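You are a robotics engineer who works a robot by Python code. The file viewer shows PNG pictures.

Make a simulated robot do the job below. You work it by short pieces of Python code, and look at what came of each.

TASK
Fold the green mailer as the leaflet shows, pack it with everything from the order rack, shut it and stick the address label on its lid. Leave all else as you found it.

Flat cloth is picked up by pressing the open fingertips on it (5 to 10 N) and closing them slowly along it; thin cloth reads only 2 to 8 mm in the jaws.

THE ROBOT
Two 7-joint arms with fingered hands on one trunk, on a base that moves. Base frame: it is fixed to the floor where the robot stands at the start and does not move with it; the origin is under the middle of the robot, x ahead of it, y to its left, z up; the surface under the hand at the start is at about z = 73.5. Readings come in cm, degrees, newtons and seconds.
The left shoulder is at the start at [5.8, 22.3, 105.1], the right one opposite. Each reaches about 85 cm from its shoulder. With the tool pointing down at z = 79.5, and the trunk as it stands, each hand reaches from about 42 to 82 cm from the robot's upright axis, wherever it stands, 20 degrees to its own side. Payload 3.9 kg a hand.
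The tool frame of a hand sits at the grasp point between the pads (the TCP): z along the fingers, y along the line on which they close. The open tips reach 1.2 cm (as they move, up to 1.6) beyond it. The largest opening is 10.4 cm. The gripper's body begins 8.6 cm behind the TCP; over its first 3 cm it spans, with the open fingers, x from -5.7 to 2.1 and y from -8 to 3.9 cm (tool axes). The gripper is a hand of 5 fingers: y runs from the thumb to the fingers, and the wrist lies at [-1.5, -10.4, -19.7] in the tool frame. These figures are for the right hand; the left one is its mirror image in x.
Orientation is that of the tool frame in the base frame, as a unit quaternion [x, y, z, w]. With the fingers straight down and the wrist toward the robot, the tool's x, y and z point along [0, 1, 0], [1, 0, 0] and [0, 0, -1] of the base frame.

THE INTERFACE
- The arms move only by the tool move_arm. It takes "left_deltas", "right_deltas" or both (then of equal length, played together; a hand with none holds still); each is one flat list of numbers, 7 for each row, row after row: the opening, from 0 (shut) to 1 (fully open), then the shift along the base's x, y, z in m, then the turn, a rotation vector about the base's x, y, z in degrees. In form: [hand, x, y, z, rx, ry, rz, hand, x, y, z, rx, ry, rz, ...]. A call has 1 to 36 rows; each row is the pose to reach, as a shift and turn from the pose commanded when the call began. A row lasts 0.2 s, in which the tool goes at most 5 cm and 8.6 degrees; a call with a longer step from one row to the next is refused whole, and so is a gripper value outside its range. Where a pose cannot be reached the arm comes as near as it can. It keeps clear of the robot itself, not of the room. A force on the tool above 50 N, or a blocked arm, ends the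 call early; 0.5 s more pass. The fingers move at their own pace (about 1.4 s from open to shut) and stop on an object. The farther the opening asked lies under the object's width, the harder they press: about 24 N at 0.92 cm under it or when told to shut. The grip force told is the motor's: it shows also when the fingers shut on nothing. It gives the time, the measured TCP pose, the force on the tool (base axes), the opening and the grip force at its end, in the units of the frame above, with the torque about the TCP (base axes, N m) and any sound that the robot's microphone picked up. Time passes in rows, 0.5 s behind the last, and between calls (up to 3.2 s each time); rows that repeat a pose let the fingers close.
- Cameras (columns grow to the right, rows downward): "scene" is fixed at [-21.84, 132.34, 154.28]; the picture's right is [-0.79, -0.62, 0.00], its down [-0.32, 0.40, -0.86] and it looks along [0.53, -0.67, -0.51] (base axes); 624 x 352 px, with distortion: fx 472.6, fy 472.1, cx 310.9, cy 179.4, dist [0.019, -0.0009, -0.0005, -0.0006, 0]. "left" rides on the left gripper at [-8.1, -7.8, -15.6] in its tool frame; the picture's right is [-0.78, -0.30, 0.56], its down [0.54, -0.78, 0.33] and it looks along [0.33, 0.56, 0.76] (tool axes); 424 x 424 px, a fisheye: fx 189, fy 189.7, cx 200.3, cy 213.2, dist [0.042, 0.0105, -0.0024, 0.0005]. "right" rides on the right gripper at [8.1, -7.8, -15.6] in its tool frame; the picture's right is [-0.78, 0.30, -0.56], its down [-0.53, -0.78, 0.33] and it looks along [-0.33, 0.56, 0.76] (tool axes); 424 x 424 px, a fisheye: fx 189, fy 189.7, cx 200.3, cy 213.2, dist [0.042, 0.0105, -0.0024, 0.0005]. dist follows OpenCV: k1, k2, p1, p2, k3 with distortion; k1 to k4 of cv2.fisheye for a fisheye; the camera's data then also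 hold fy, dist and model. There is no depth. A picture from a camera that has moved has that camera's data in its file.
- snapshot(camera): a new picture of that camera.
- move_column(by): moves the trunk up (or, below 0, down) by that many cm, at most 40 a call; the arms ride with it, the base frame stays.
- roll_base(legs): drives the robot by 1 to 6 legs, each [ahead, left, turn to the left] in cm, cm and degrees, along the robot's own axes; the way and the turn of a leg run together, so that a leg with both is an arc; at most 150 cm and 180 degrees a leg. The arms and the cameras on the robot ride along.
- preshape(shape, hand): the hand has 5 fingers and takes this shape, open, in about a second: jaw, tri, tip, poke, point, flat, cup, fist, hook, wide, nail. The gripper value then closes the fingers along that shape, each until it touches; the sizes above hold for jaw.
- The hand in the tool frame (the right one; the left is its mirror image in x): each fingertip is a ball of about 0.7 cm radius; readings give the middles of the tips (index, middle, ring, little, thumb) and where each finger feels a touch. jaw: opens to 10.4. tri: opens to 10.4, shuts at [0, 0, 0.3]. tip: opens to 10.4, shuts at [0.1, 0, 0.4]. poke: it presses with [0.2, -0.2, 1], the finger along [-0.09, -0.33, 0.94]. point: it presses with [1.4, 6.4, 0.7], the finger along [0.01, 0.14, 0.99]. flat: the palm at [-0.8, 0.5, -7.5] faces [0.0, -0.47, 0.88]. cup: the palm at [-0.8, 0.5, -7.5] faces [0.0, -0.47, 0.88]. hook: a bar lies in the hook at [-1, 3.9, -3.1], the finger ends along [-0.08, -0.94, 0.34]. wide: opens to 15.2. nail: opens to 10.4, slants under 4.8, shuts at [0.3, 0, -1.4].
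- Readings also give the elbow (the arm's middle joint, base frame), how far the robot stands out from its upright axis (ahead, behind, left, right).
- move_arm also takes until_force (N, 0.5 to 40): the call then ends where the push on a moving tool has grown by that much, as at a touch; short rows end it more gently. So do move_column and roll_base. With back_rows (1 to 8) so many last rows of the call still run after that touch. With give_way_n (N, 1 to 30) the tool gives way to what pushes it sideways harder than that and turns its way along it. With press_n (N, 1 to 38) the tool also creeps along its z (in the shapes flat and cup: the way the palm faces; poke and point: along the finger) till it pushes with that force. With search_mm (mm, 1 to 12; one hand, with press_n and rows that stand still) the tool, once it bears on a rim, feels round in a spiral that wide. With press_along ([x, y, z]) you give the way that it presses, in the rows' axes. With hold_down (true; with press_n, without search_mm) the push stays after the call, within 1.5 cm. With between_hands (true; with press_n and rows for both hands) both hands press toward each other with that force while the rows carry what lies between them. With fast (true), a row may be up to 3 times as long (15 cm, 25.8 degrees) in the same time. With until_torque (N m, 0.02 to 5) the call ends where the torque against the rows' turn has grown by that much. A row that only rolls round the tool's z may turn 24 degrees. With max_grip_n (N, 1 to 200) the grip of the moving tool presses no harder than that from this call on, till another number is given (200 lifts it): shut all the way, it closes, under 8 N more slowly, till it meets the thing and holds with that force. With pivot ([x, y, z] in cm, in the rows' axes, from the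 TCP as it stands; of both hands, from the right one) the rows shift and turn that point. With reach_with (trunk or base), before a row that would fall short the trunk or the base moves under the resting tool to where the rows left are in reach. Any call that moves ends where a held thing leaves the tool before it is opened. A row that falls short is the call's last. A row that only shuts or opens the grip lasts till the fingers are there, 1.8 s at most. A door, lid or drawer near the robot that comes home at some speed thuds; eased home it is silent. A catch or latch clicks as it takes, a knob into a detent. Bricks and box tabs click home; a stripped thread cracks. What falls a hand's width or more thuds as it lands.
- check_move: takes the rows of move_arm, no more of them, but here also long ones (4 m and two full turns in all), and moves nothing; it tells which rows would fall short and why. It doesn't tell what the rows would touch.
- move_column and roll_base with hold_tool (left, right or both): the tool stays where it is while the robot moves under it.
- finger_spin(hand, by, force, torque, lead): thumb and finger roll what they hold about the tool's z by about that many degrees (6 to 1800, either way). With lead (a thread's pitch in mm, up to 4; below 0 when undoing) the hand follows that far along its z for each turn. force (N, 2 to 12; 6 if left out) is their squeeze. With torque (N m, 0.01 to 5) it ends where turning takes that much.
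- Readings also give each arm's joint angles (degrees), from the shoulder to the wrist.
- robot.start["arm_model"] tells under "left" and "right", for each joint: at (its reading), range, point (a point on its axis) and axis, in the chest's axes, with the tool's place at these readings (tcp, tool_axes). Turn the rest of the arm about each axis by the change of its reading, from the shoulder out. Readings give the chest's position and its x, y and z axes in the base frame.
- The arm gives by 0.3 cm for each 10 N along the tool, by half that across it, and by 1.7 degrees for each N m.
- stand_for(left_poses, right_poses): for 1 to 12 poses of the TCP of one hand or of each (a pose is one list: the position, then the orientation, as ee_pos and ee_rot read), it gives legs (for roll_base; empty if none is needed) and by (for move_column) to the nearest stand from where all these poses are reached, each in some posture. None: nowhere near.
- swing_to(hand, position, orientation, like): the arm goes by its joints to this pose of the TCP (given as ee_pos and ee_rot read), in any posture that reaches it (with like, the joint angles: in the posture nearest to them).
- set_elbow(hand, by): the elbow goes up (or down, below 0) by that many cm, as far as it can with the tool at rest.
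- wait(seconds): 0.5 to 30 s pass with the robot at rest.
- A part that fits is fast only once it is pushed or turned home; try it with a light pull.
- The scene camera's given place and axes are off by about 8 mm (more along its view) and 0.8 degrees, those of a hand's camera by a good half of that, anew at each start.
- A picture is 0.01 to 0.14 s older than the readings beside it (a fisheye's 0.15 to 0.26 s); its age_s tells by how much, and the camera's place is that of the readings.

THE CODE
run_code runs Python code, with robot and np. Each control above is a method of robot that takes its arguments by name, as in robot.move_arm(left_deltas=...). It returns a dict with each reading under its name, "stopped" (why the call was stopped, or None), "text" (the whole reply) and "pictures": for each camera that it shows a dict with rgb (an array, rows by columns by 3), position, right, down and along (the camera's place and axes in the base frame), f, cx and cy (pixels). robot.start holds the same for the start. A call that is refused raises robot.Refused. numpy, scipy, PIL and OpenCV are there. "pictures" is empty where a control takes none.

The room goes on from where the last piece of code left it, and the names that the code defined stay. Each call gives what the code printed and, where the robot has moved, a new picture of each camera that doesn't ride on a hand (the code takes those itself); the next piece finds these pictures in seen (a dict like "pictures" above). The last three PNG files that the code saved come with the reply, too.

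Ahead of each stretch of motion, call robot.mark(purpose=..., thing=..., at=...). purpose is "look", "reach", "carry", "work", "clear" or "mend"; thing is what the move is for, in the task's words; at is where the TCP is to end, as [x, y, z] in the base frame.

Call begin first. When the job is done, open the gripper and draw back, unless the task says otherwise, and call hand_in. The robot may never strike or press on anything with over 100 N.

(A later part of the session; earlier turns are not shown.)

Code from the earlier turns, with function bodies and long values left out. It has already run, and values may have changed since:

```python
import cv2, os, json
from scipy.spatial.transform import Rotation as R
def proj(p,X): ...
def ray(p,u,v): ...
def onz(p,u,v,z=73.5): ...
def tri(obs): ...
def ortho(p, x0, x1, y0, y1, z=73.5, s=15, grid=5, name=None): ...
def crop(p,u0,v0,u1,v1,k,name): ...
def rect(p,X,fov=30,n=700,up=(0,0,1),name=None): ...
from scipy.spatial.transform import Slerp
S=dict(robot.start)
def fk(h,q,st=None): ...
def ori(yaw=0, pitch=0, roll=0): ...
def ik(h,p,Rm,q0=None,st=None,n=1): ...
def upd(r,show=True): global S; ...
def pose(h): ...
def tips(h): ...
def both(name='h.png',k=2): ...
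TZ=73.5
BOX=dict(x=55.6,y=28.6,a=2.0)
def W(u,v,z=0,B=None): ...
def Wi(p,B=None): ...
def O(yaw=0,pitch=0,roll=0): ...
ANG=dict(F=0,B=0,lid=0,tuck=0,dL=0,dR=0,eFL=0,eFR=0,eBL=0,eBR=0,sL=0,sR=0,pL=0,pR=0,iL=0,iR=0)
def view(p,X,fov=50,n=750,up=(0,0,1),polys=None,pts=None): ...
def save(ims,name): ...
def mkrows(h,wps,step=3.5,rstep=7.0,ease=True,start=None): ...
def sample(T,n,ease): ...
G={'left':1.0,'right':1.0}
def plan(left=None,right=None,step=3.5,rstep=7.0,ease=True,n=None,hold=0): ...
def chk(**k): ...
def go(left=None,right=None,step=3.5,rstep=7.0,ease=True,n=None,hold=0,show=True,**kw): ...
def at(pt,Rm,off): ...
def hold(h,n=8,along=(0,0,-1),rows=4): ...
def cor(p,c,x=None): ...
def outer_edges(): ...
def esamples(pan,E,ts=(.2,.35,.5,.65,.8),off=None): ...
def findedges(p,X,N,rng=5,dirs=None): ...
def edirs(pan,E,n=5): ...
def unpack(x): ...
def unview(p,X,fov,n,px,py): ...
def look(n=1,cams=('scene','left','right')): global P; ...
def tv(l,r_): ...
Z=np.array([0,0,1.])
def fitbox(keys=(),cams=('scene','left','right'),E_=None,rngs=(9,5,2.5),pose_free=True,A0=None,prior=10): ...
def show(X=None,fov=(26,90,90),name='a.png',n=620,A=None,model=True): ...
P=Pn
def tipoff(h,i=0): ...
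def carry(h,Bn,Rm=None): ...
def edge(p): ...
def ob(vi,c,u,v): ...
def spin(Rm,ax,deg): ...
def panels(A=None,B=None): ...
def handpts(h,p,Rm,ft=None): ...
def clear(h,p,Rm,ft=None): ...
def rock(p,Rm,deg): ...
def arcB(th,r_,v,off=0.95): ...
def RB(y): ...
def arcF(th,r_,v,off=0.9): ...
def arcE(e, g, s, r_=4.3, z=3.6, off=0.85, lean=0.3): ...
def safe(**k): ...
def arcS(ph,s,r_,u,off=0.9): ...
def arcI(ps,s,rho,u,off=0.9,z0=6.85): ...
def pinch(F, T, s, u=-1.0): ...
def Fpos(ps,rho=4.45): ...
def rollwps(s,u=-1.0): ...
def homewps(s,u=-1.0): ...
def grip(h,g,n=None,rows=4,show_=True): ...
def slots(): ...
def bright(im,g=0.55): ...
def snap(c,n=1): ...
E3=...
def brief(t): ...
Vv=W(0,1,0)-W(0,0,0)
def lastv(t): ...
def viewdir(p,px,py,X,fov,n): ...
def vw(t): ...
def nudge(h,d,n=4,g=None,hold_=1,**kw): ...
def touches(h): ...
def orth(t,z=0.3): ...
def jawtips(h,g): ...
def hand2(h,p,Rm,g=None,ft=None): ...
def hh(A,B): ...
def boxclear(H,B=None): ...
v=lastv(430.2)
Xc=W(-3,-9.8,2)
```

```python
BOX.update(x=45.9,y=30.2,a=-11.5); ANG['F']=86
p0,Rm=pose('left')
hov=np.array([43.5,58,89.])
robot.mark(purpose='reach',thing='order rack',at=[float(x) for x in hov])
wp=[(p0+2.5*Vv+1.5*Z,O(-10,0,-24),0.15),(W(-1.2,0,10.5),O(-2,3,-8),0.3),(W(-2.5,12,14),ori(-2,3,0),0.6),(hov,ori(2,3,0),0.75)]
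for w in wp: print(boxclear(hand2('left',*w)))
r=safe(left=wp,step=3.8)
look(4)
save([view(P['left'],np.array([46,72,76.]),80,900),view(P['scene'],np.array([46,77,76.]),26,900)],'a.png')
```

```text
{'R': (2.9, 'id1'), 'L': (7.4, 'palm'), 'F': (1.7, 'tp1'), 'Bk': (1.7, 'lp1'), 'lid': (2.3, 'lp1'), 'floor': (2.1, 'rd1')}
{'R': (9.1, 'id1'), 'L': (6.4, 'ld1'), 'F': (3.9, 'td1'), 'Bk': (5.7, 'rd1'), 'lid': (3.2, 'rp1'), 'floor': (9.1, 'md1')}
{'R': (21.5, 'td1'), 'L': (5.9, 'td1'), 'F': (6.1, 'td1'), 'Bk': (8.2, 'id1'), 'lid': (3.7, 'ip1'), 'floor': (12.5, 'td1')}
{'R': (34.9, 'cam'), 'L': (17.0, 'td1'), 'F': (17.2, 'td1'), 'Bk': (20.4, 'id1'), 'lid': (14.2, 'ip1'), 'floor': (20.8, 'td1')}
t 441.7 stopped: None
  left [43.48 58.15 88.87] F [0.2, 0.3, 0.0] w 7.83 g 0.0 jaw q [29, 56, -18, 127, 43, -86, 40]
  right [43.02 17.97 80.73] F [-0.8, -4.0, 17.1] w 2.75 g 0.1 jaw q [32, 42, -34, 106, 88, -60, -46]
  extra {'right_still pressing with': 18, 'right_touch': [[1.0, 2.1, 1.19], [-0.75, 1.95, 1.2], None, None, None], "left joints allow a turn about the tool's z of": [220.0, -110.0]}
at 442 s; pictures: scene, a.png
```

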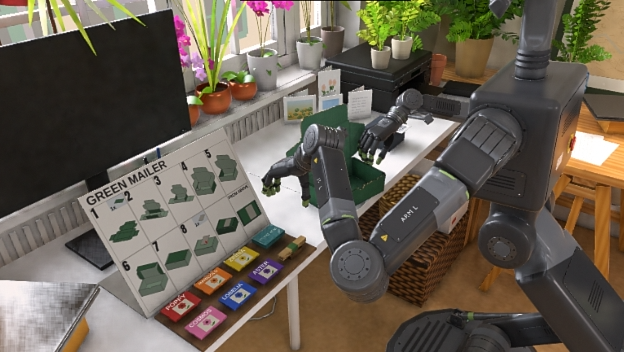

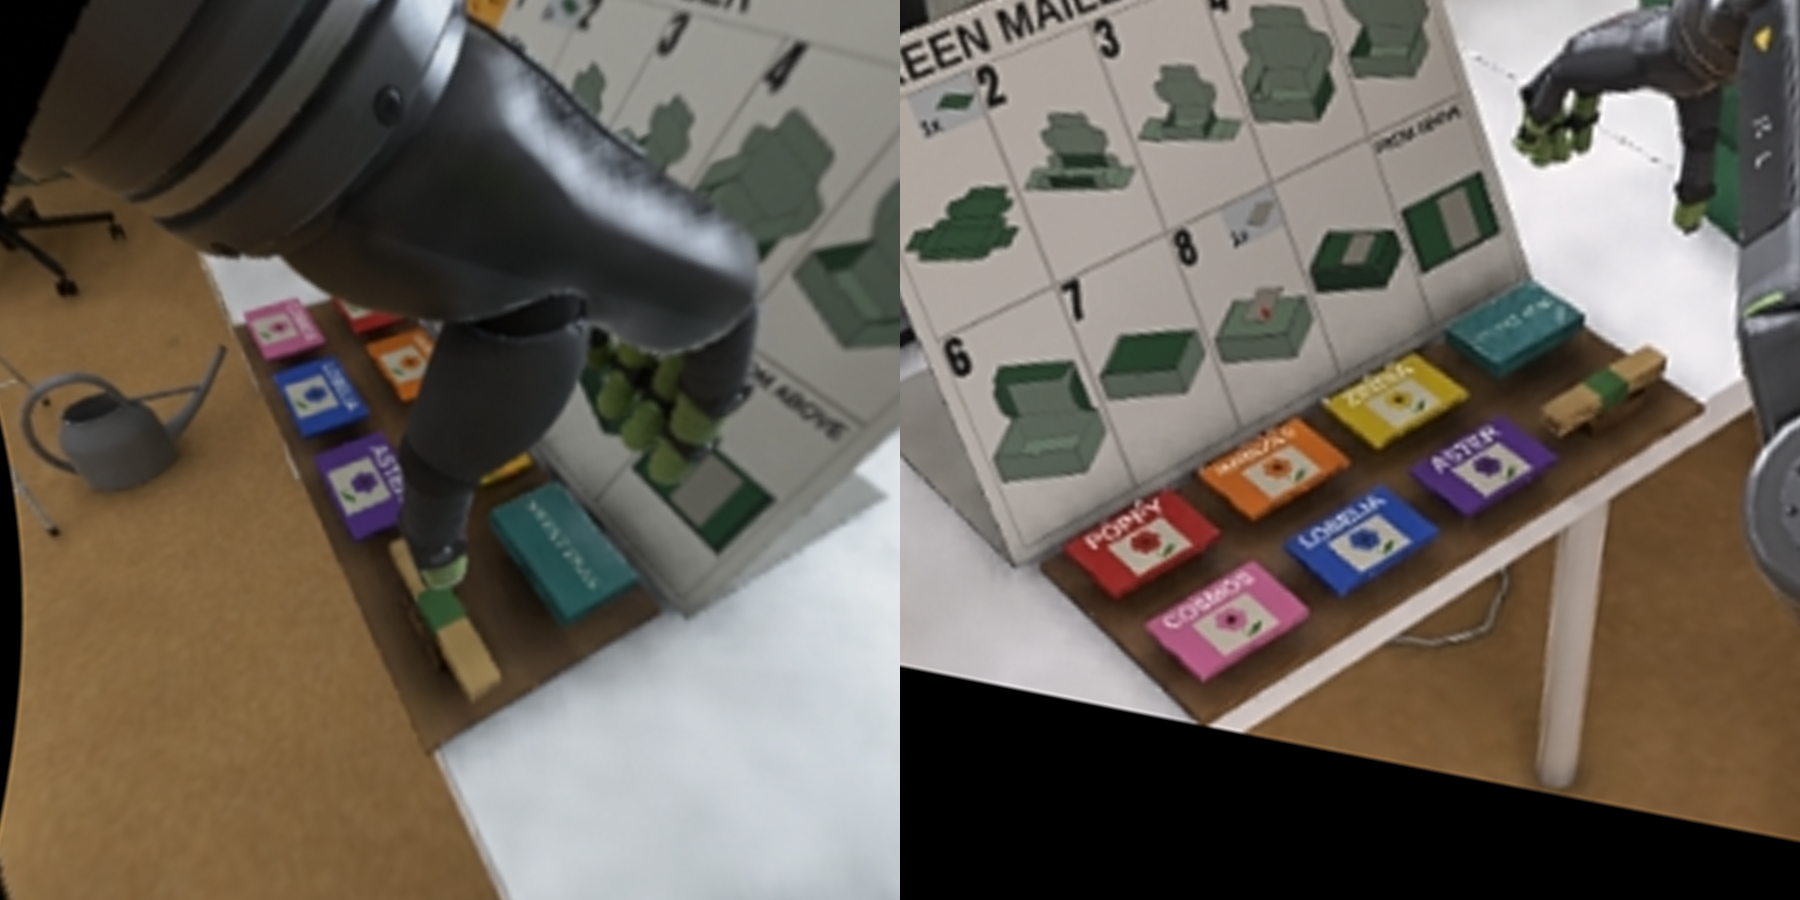

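```python
PR0=dict(P)   # rack view
p0,Rm=pose('right'); Ra=O(90,1)
pa=W(-0.8,-10.55,2.9)
robot.mark(purpose='reach',thing='green mailer, by its right side wall',at=[float(x) for x in pa])
# the aim lies about 0.9 cm below the measured pose after the press
r=safe(right=[(p0+1.7*Z,Rm,0.26),(W(-0.7,-10.8,9.2),O(90,8),0.3),(W(-0.8,-10.55,6.5),O(90,2),0.3)],step=2,show=True)
print(np.round(Wi(pose('right')[0]),2))
look(3)
save([bright(view(P['right'],W(-4,-10,5),45,700),0.45),bright(view(P['scene'],W(0,-5,5),12,700),0.5)],'a.png')
```

```text
t 443.1 stopped: None
  left [43.6  58.04 88.83] F [0.6, -1.2, 0.1] w 7.84 g 0.1 jaw q [29, 56, -18, 127, 43, -86, 40]
  right [43.03 20.12 79.05] F [0.2, 0.1, 0.8] w 3.18 g 0.0 jaw q [44, 36, -46, 106, 71, -72, -28]
  extra {"right joints allow a turn about the tool's z of": [120.0, -160.0]}
[ -0.8  -10.45   5.55]
at 443 s; pictures: scene, a.png
```

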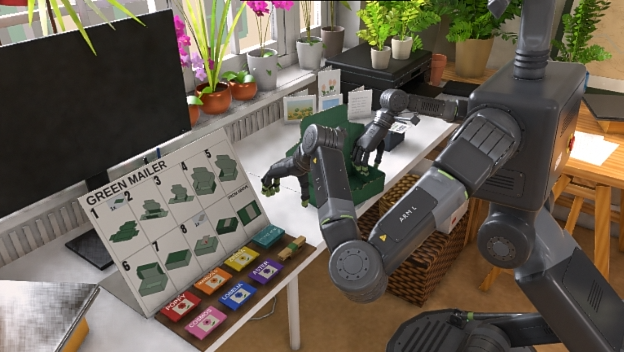

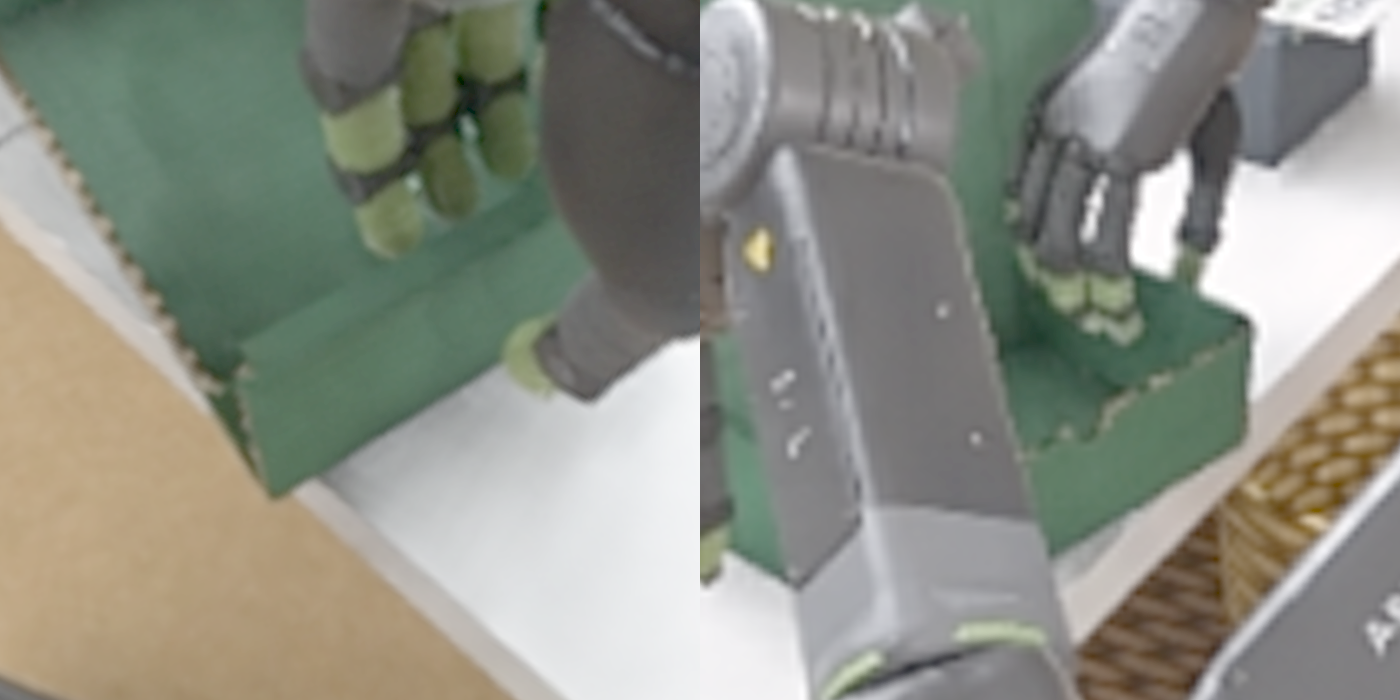

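```python
r=safe(right=[(W(-0.8,-10.55,3.2),Ra,0.2),(pa,Ra,0.0)],step=2,hold=2,max_grip_n=18); print(touches('right'))
Bn=dict(BOX,x=48.3,y=29.5,a=3.0); Bo=dict(BOX)
wp=[carry('right',{k:Bo[k]+(Bn[k]-Bo[k])*t for k in Bo}) for t in (1/3,2/3,1)]
robot.mark(purpose='carry',thing='green mailer, square on the table',at=[float(x) for x in wp[-1][0]])
r=safe(right=wp,step=1.2,rstep=2.5,hold=1)
BOX.update(Bn); look(3)
A,B=fitbox(['B'],E_=E3,rngs=(9,6,4,2.5)); BOX.update(B); print(A['B'])
show(W(0,0,6),fov=(22,80,100))
```

```text
t 445.3 stopped: None
  left [43.59 58.04 88.81] F [-0.6, -0.6, -0.2] w 7.84 g 0.0 jaw q [29, 56, -18, 127, 43, -86, 40]
  right [43.   19.93 76.56] F [-0.2, 0.1, -0.8] w 0.29 g 18.3 jaw q [42, 36, -47, 104, 70, -70, -31]
  extra {'left_mean force': [-0.03, 0.02, -0.15], 'right_mean force': [0.0, 0.34, 0.5], 'right_touch': [[0.64, 0.36, 0.4], [-0.99, 0.02, 0.44], [-2.7, -0.01, 0.0], None, [0.0, -0.79, 0.23]], "right joints allow a turn about the tool's z of": [130.0, -160.0]}
[array([ -1.44, -10.28,   2.67]), array([  0.19, -10.61,   2.62]), array([  1.91, -10.65,   3.05]), None, array([ -0.79, -11.43,   2.82])]
t 447.1 stopped: None
  left [43.63 58.05 88.78] F [0.0, -0.5, -0.6] w 7.84 g 0.1 jaw q [29, 56, -18, 127, 42, -86, 40]
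  right [47.99 18.83 76.47] F [-1.1, 0.3, 0.8] w 0.25 g 17.7 jaw q [50, 31, -48, 86, 81, -77, -55]
  extra {'right_touch': [[0.6, 0.29, 0.41], [-1.03, 0.1, 0.37], [-2.57, -0.05, 0.0], None, [-0.01, -0.74, 0.29]], "right joints allow a turn about the tool's z of": [150.0, -130.0]}
fit [48.88 29.12 -4.41 82.82] [('scene', 31), ('left', 27), ('right', 4)] rms 0.79
82.82102293148714
at 447 s; pictures: scene, a.png
```

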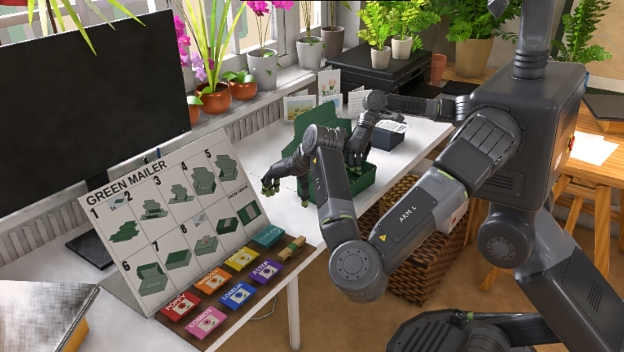

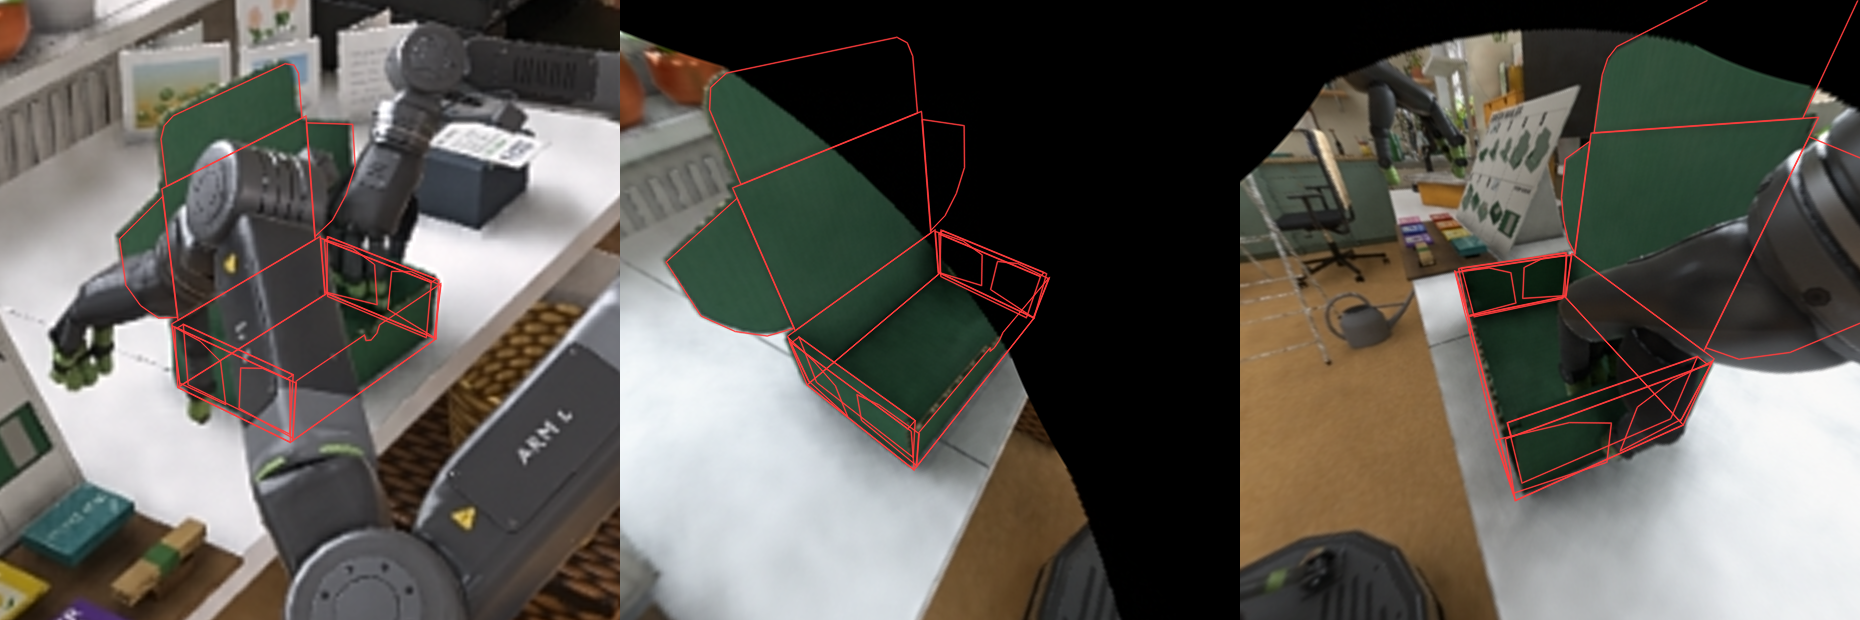

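```python
ANG['B']=83.5
Bn=dict(BOX,x=48.6,y=29.3,a=1.8)
r=safe(right=[carry('right',Bn)],n=4,hold=1,show=False)
BOX.update(Bn); Uv=W(1,0,0)-W(0,0,0); Vv=W(0,1,0)-W(0,0,0)
p0,Rm=pose('right'); print(np.round(Wi(p0),2))
park=(W(-1,-25,16),O(-28,0,78),1.0)
robot.mark(purpose='clear',thing='green mailer',at=[float(x) for x in park[0]])
r=grip('right',0.3,rows=1,show_=False)
wp=[(p0+6*Z,Rm,0.3),(W(-2,-14,12),O(72,5,8),0.5),(W(-2,-21,15),O(25,5,42),0.8),park]
for w in wp: print(boxclear(hand2('right',*w)),clear('right',w[0],w[1],jawtips('right',w[2])))
r=safe(right=wp,step=3.5,rstep=8)
if r:
    look(3); A,B=fitbox(['B'],E_=E3,rngs=(6,4,2.5)); BOX.update(B); print(A['B']); show(W(0,0,6),fov=(22,80,70))
```

```text
[  0.04 -10.44   3.01]
{'R': (1.6, 'id1'), 'L': (15.8, 'rp1'), 'F': (5.4, 'id1'), 'Bk': (3.7, 'ld1'), 'lid': (1.4, 'palm'), 'floor': (7.6, 'md1')} {}
{'R': (4.0, 'md1'), 'L': (20.3, 'id0.33'), 'F': (6.6, 'id1'), 'Bk': (6.5, 'ld1'), 'lid': (2.1, 'lp1'), 'floor': (10.7, 'md1')} {}
{'R': (10.6, 'md1'), 'L': (29.0, 'id1'), 'F': (13.5, 'td1'), 'Bk': (11.6, 'md1'), 'lid': (5.1, 'id0.33'), 'floor': (15.8, 'md1')} {}
{'R': (13.4, 'td1'), 'L': (32.4, 'td1'), 'F': (13.8, 'td1'), 'Bk': (18.2, 'md1'), 'lid': (11.7, 'id1'), 'floor': (18.4, 'td1')} {'dispenser': (4.3, 'l1'), 'label': (4.2, 'l0.5')}
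t 455.2 stopped: None
  left [43.52 58.05 88.86] F [0.4, -1.0, -0.5] w 7.84 g 0.3 jaw q [29, 56, -18, 127, 43, -86, 40]
  right [48.27  4.37 89.48] F [-0.1, 0.3, 0.2] w 9.85 g 0.0 jaw q [-7, 44, 2, 118, 60, -21, 66]
  extra {"right joints allow a turn about the tool's z of": [140.0, -360.0]}
fit [49.35 29.11  0.63 83.09] [('scene', 27), ('left', 26), ('right', 23)] rms 0.54
83.09152783907749
at 455 s; pictures: scene, a.png
```

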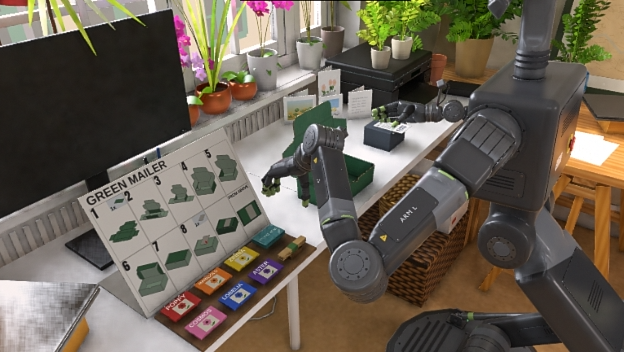

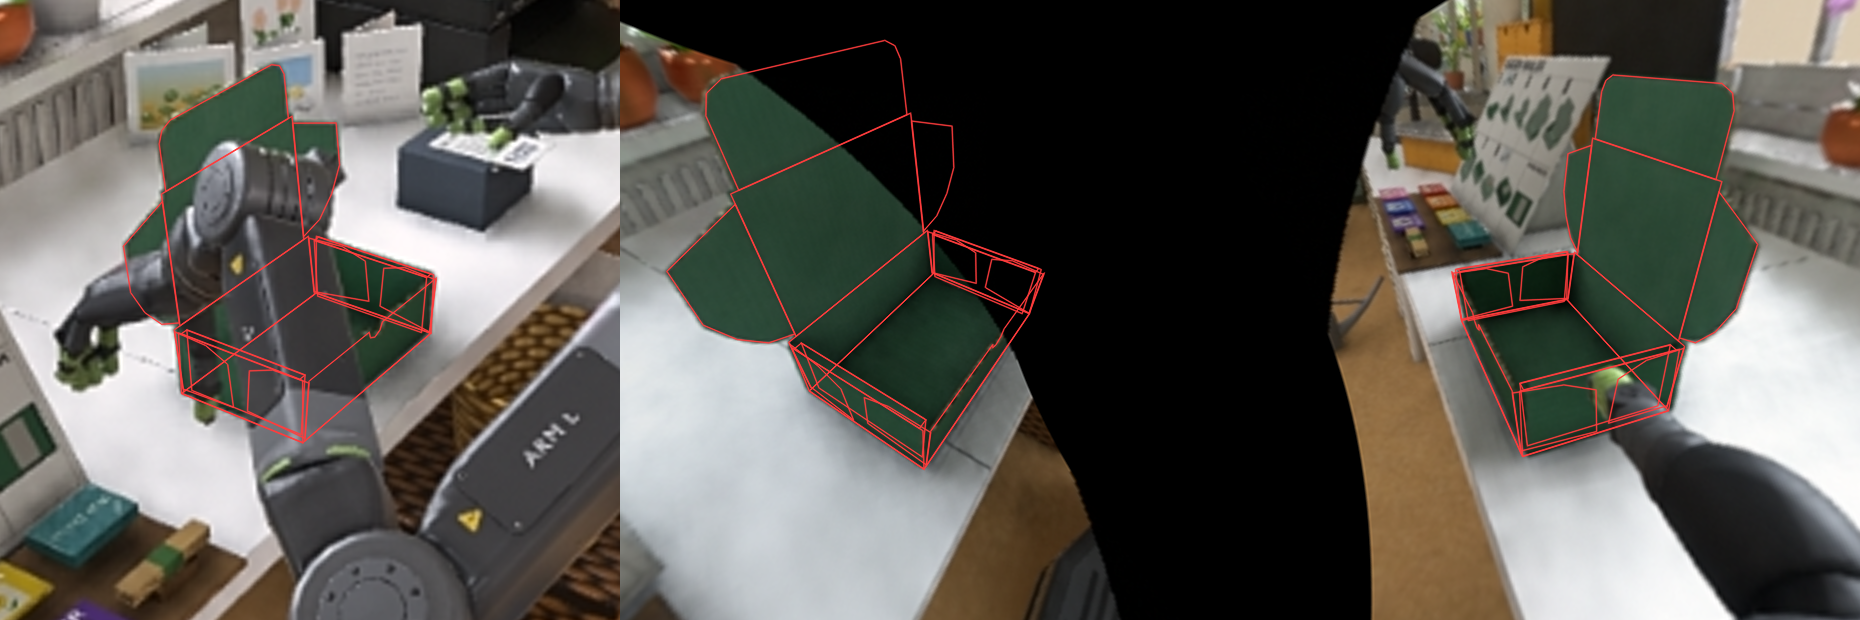

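```python
Uv=W(1,0,0)-W(0,0,0); Vv=W(0,1,0)-W(0,0,0)
look(8); PR1=dict(P)
def orthw(p,x0,x1,y0,y1,z,s=20,g=0.6,grid=5):
    xs=np.arange(x1,x0,-1/s); ys=np.arange(y1,y0,-1/s); XX,YY=np.meshgrid(xs,ys,indexing='ij')
    px=np.array(proj(p,np.stack([XX,YY,np.full_like(XX,z)],-1).reshape(-1,3)))[:,:2].reshape(*XX.shape,2).astype(np.float32)
    im=np.ascontiguousarray(bright(cv2.remap(p['rgb'],px[...,0],px[...,1],cv2.INTER_CUBIC),g))
    for x in np.arange(np.ceil(x0/grid)*grid,x1,grid):
        for y in np.arange(np.ceil(y0/grid)*grid,y1,grid):
            cv2.drawMarker(im,(int((y1-y)*s),int((x1-x)*s)),(0,255,255),cv2.MARKER_CROSS,7,1)
    for x in np.arange(np.ceil(x0/grid)*grid,x1,grid): cv2.putText(im,'%g'%x,(2,int((x1-x)*s)+4),0,0.45,(0,0,0),1)
    for y in np.arange(np.ceil(y0/grid)*grid,y1,grid): cv2.putText(im,'%g'%y,(int((y1-y)*s)-8,12),0,0.45,(0,0,0),1)
    return im
a=orthw(P['scene'],34,58,53,101,76.0,s=30); b=orthw(P['left'],34,58,53,101,76.0,s=30)
from PIL import Image
Image.fromarray(np.concatenate([a,b],0)).save('a.png')
```

```text
at 455 s; pictures: a.png
```

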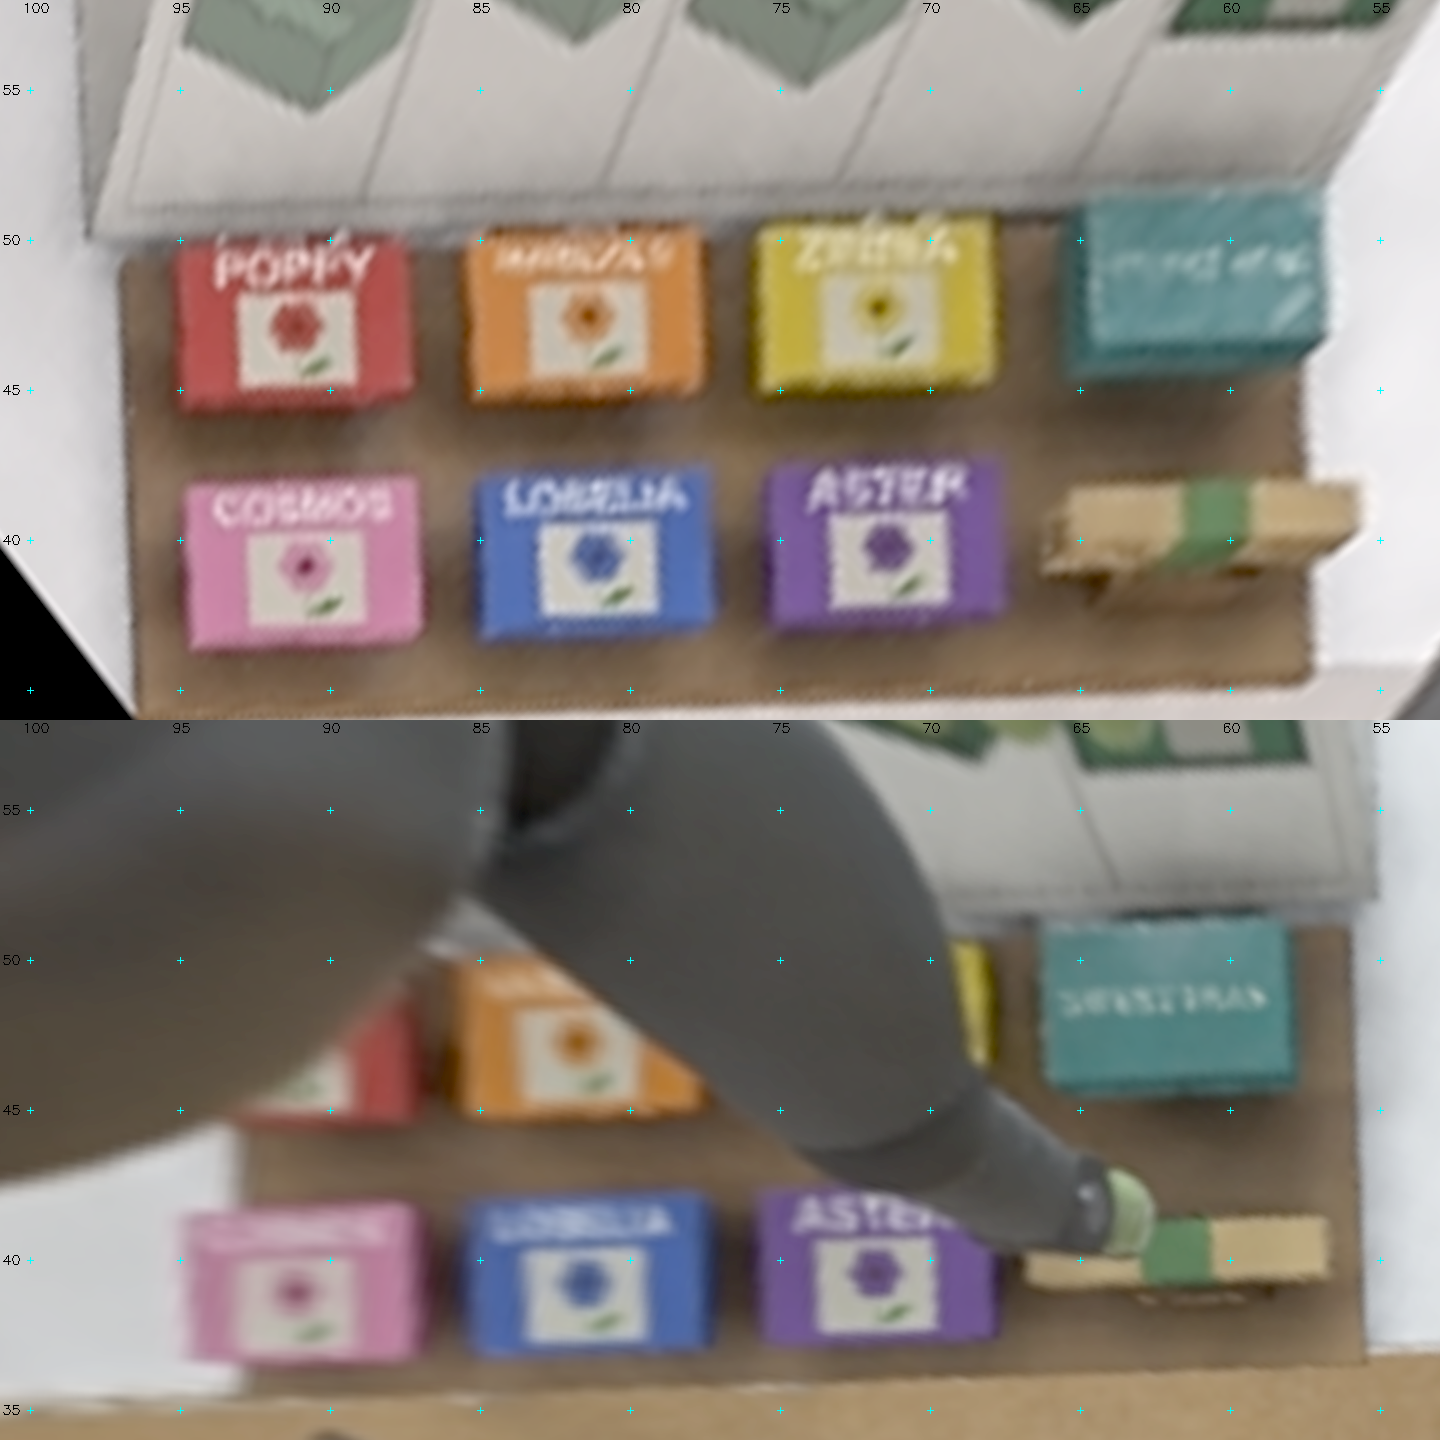

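```python
a=orthw(P['scene'],35,54,66,97,76.28,s=45,grid=2); b=orthw(P['left'],35,54,66,97,76.28,s=45,grid=2)
Image.fromarray(np.concatenate([a,b],0)).save('a.png')
a=orthw(P['scene'],36,55,54,69,76.9,s=50,grid=2); b=orthw(P['left'],36,55,54,69,76.9,s=50,grid=2)
save([a,b],'b.png')
v=lastv(224.5)
save([bright(view(v['P']['left'],np.array([43,63,76.]),30,900),0.6),bright(view(P['right'],np.array([44,66,76.]),16,900),0.6)],'c.png'); print(v['P']['left']['position'])
```

```text
[ 8.64 43.82 78.47]
at 455 s; pictures: a.png, b.png, c.png
```

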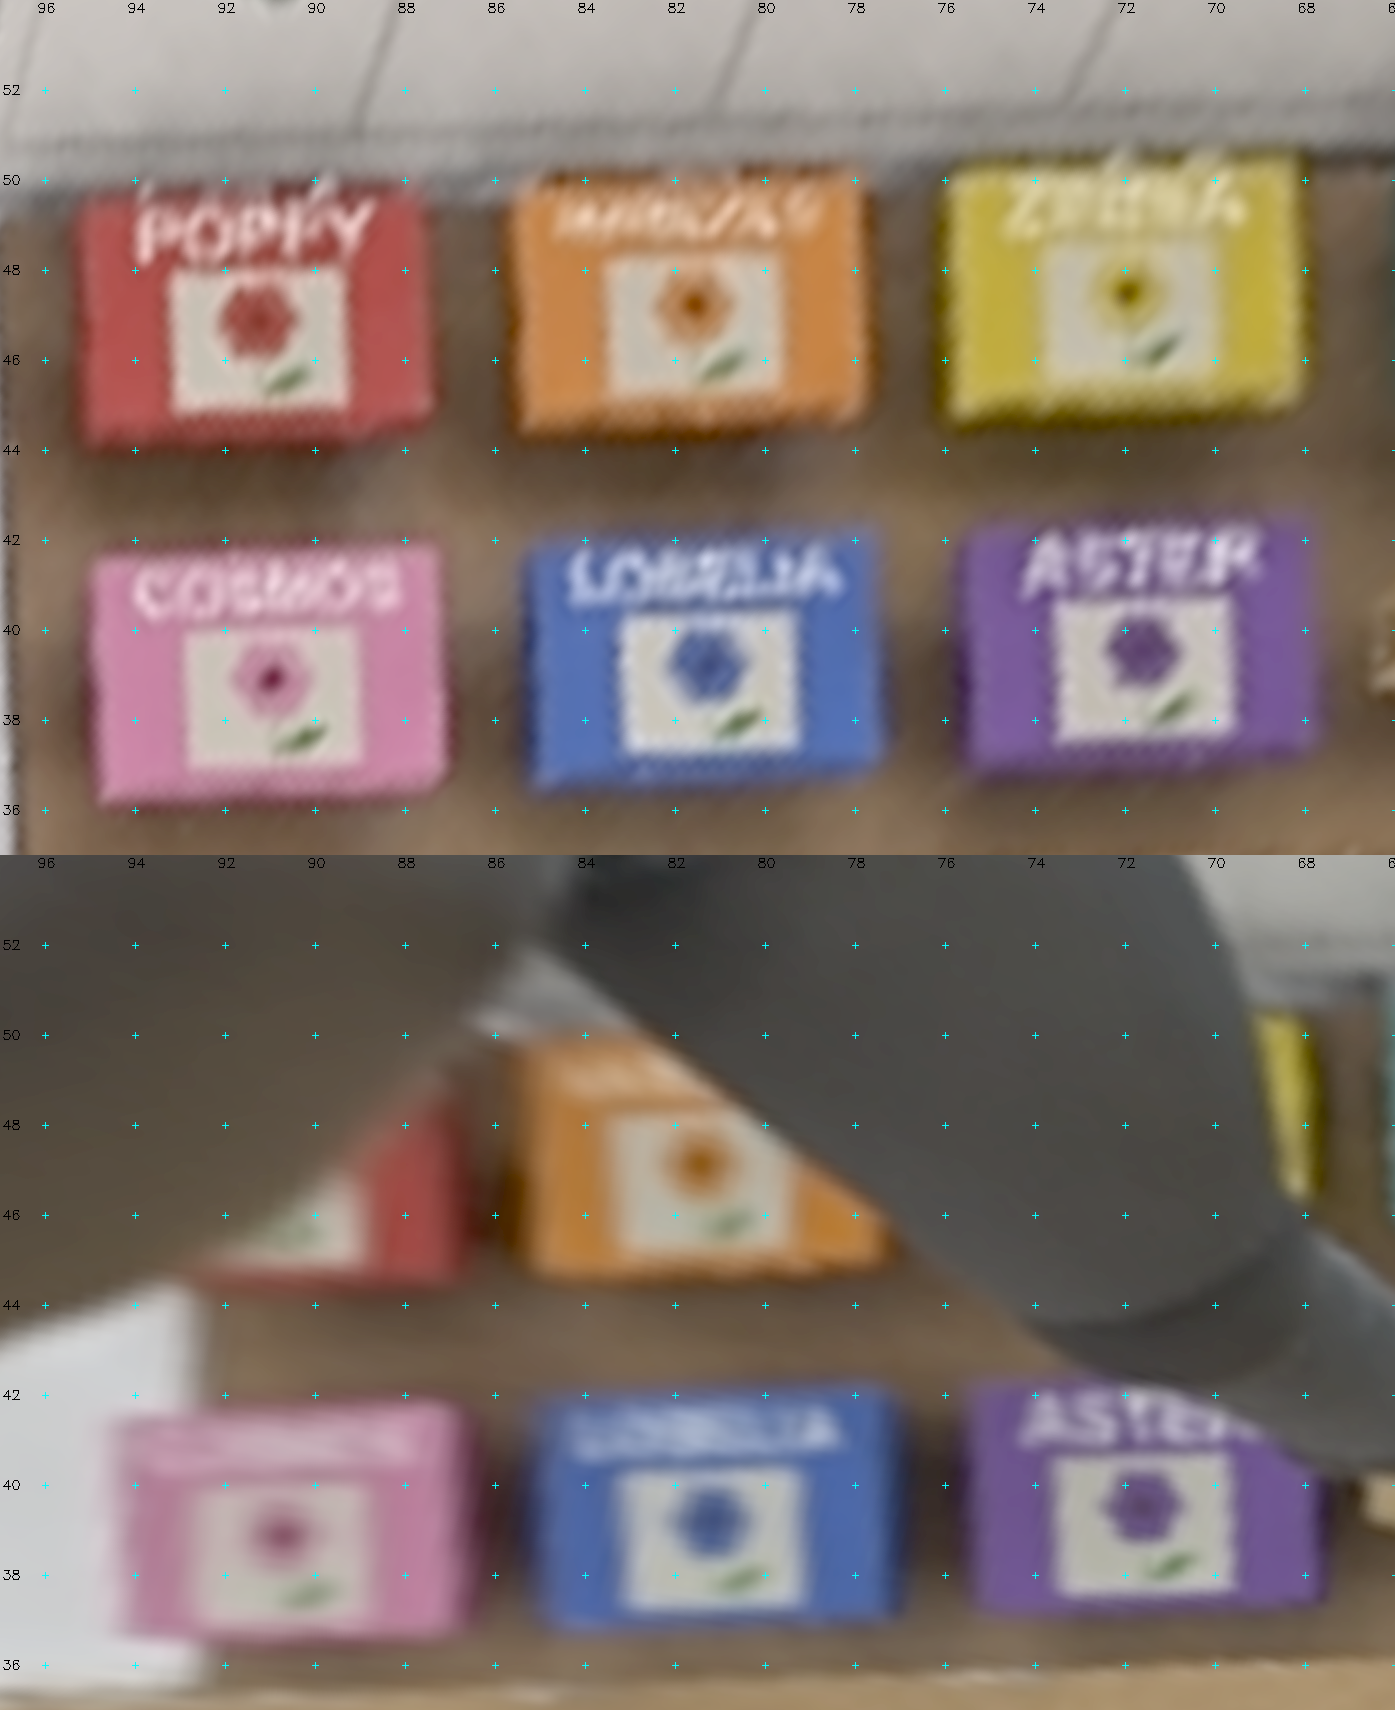

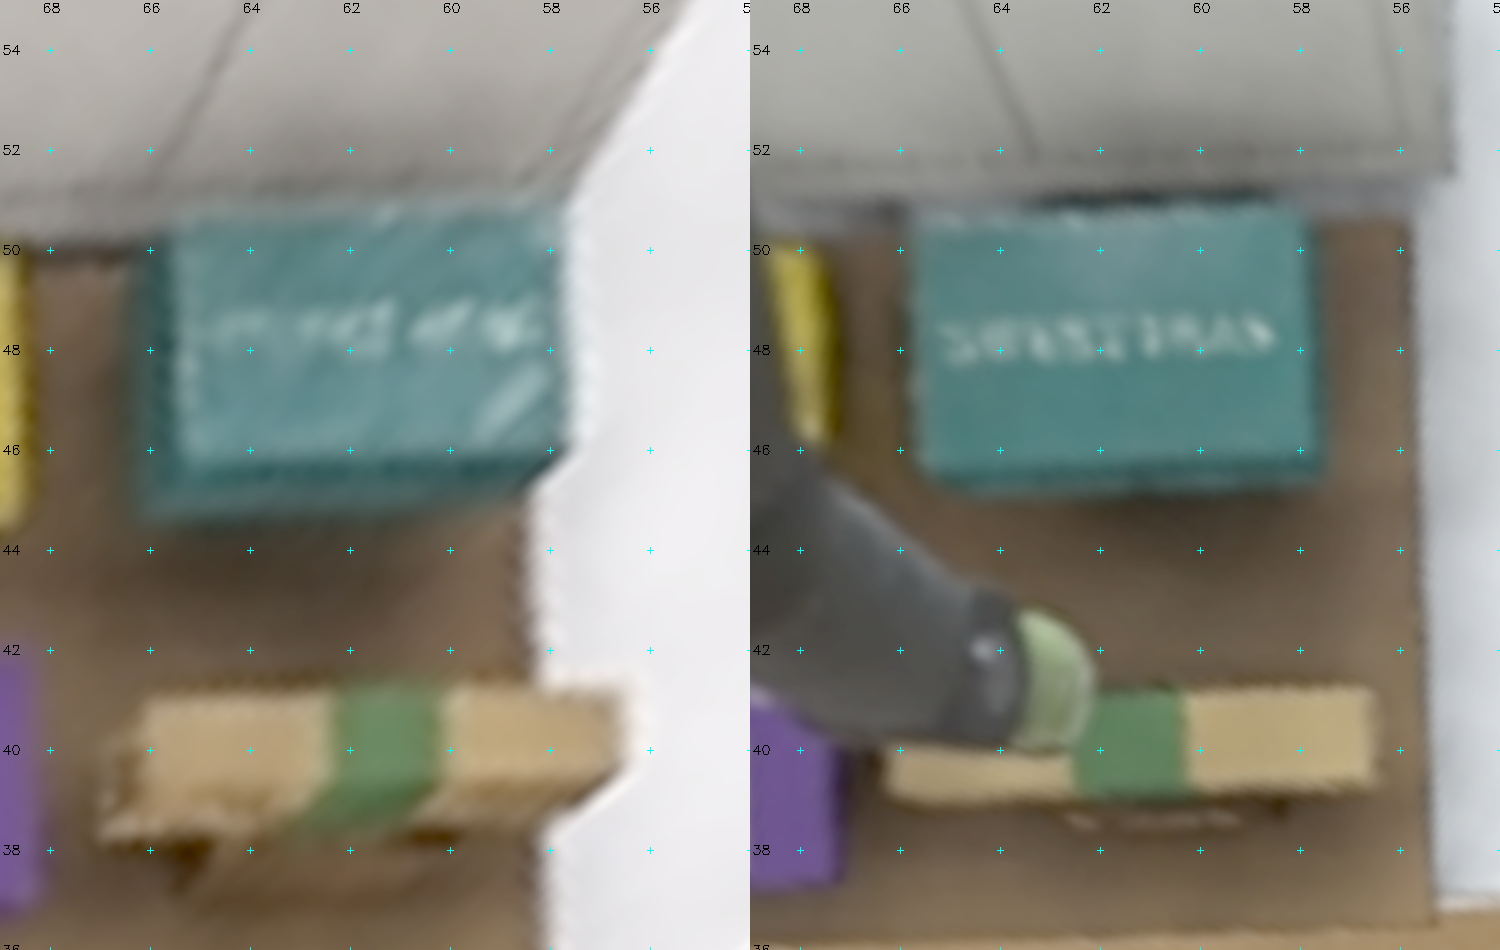

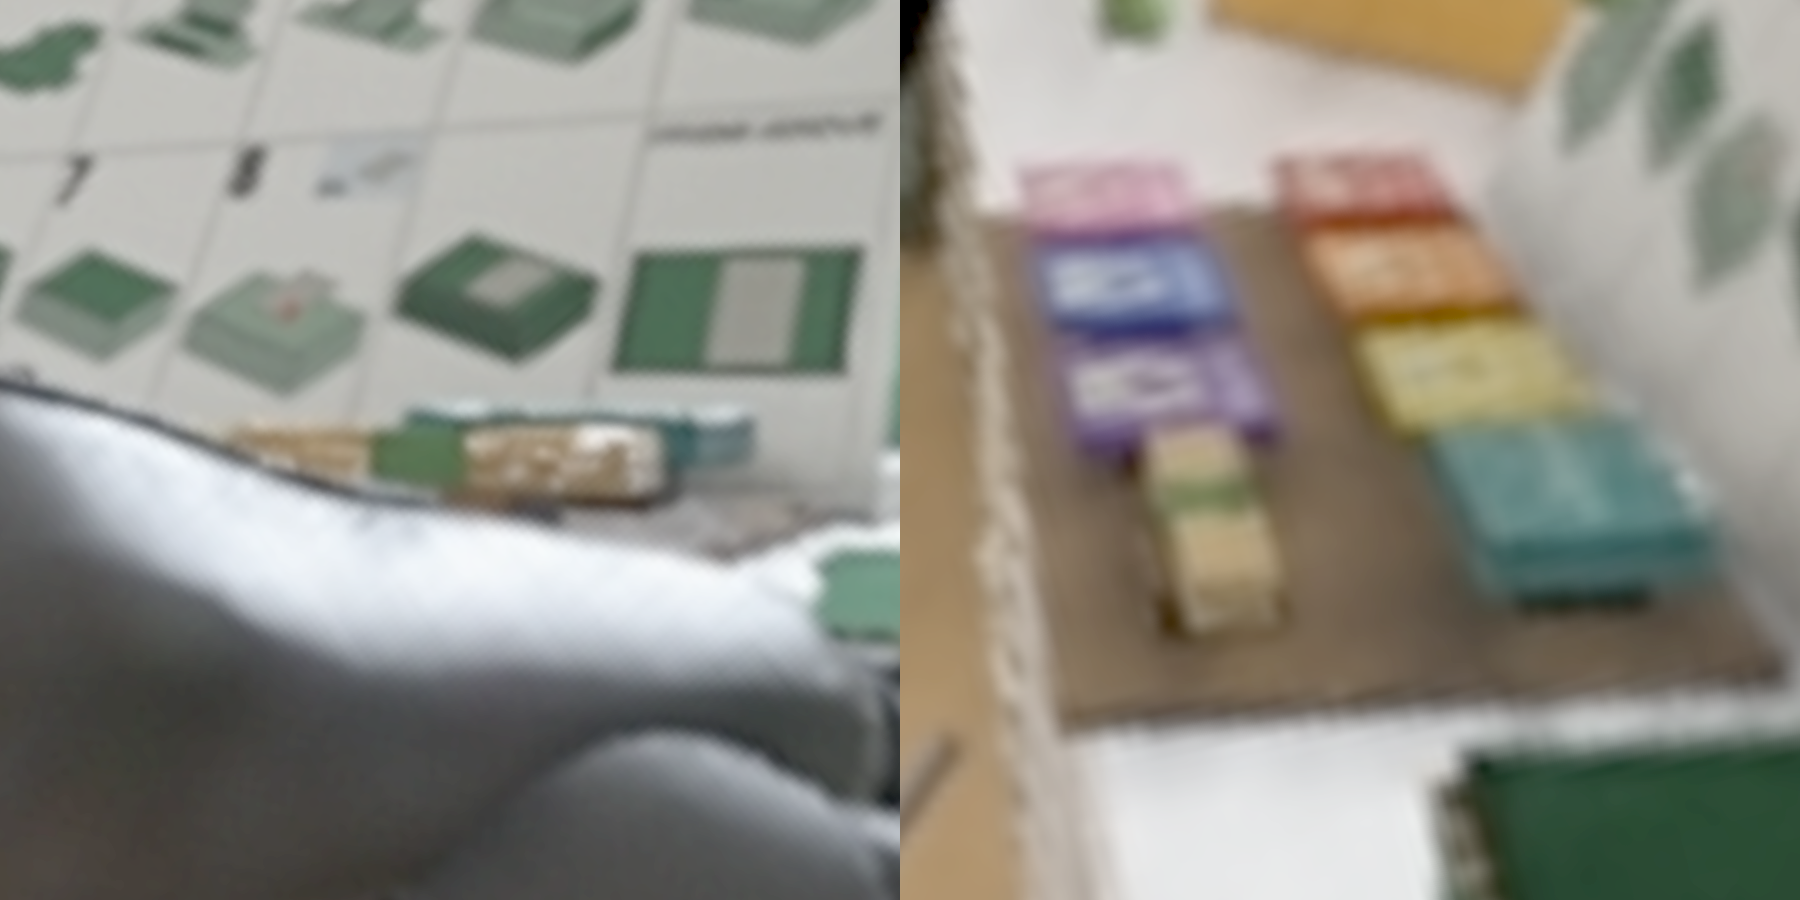

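```python
ITEM={'tin':(48.25,61.7,76.9,1.35,5.2),'ASTER':(39.75,71.6,76.2,0.55,5.3),'LOBELIA':(39.45,81.25,76.2,0.55,5.3),'COSMOS':(39.15,90.9,76.2,0.55,5.3),
      'ZINNIA':(47.75,71.9,76.2,0.55,5.3),'MARIGOLD':(47.45,81.55,76.2,0.55,5.3),'POPPY':(47.15,91.2,76.2,0.55,5.3),'sticks':(40.15,61.4,76.9,1.3,2.0)}
RK=ori(1.9,0,0)
def rounded(wps,rad=3.0,k=4):
    # wps: [(pos,Rm,g)], the first is the start; rounds the inner corners
    out=[]
    for i in range(1,len(wps)-1):
        a,b,c=[np.array(w[0],float) for w in wps[i-1:i+2]]; r_=rad[i-1] if isinstance(rad,(list,tuple)) else rad
        la,lc=np.linalg.norm(b-a),np.linalg.norm(c-b); ra=min(r_,la*0.5)/max(la,1e-6); rc=min(r_,lc*0.5)/max(lc,1e-6)
        sl=Slerp([-1,0,1],R.from_matrix(np.array([w[1] for w in wps[i-1:i+2]])))
        for t in np.linspace(0,1,k+1):
            p=(1-t)**2*(b+(a-b)*ra)+2*t*(1-t)*b+t*t*(b+(c-b)*rc); s=-ra*(1-t)**2+rc*t*t
            out.append((p,sl([s]).as_matrix()[0],float(np.interp(s,[-1,0,1],[w[2] for w in wps[i-1:i+2]]))))
    return out+[wps[-1]]
def here(h): p,Rm=pose(h); return (p,Rm,G[h])
def gpose(n):
    x,y,top,th,w=ITEM[n]; return np.array([x,y,top-th/2+0.3])-0.3*RK[:,0]
for n in ITEM:
    q,e=ik('left',gpose(n),RK); print(n,np.round(gpose(n),2),np.round(q),round(e,2))
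g=gpose('tin')
robot.mark(purpose='reach',thing='seed tin on the order rack',at=[float(x) for x in g])
r=safe(left=rounded([here('left'),(g+6*Z-[0.5,0.3,0],RK,0.66),(g+2.2*Z,RK,0.64)],2),step=3)
look(3)
def ipoly(n,dz=0):
    x,y,top,th,w=ITEM[n]; L={'tin':8.0,'sticks':9.7}.get(n,7.6); c=np.array([x,y,top+dz])
    return np.array([c+RK[:,1]*a*w/2+RK[:,0]*b*L/2 for a,b in ((1,1),(1,-1),(-1,-1),(-1,1))])
def rackview(n,fov=(12,45)):
    X=np.array(ITEM[n][:3]); pl={k:ipoly(k) for k in ITEM if k not in DONE}
    save([bright(view(P['scene'],X,fov[0],750,polys=pl),0.7),bright(view(P['left'],X,fov[1],750,polys=pl),0.7)],'a.png')
DONE=[]
rackview('tin')
```

```text
tin [48.26 61.4  76.53] [ 25.  49. -24. 106.  36. -68.  30.] 0.0
ASTER [39.76 71.3  76.22] [ -7.  58.   6. 111.  48. -59.  18.] 0.0
LOBELIA [39.46 80.95 76.22] [ -6.  53.  19.  96.  59. -61.  -7.] 0.0
COSMOS [39.16 90.6  76.22] [  3.  55.  22.  75.  67. -64. -27.] 0.0
ZINNIA [47.76 71.6  76.22] [ 19.  57. -16.  96.  49. -58.  16.] 0.0
MARIGOLD [47.46 81.25 76.22] [ 19.  58.  -7.  81.  61. -56.  -5.] 0.0
POPPY [47.16 90.9  76.22] [ 29.  55.  -1.  58.  67. -60. -29.] 0.0
sticks [40.16 61.1  76.55] [  7.  59. -16. 122.  34. -66.  39.] 0.0
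t 457.2 stopped: None
  left [48.31 61.19 78.68] F [0.5, 0.1, -0.2] w 6.74 g 0.0 jaw q [26, 50, -23, 108, 37, -72, 31]
  right [48.28  4.38 89.46] F [-1.5, -0.9, 0.1] w 9.85 g 0.1 jaw q [-7, 44, 2, 118, 60, -21, 66]
  extra {"left joints allow a turn about the tool's z of": [190.0, -70.0]}
at 457 s; pictures: scene, a.png
```

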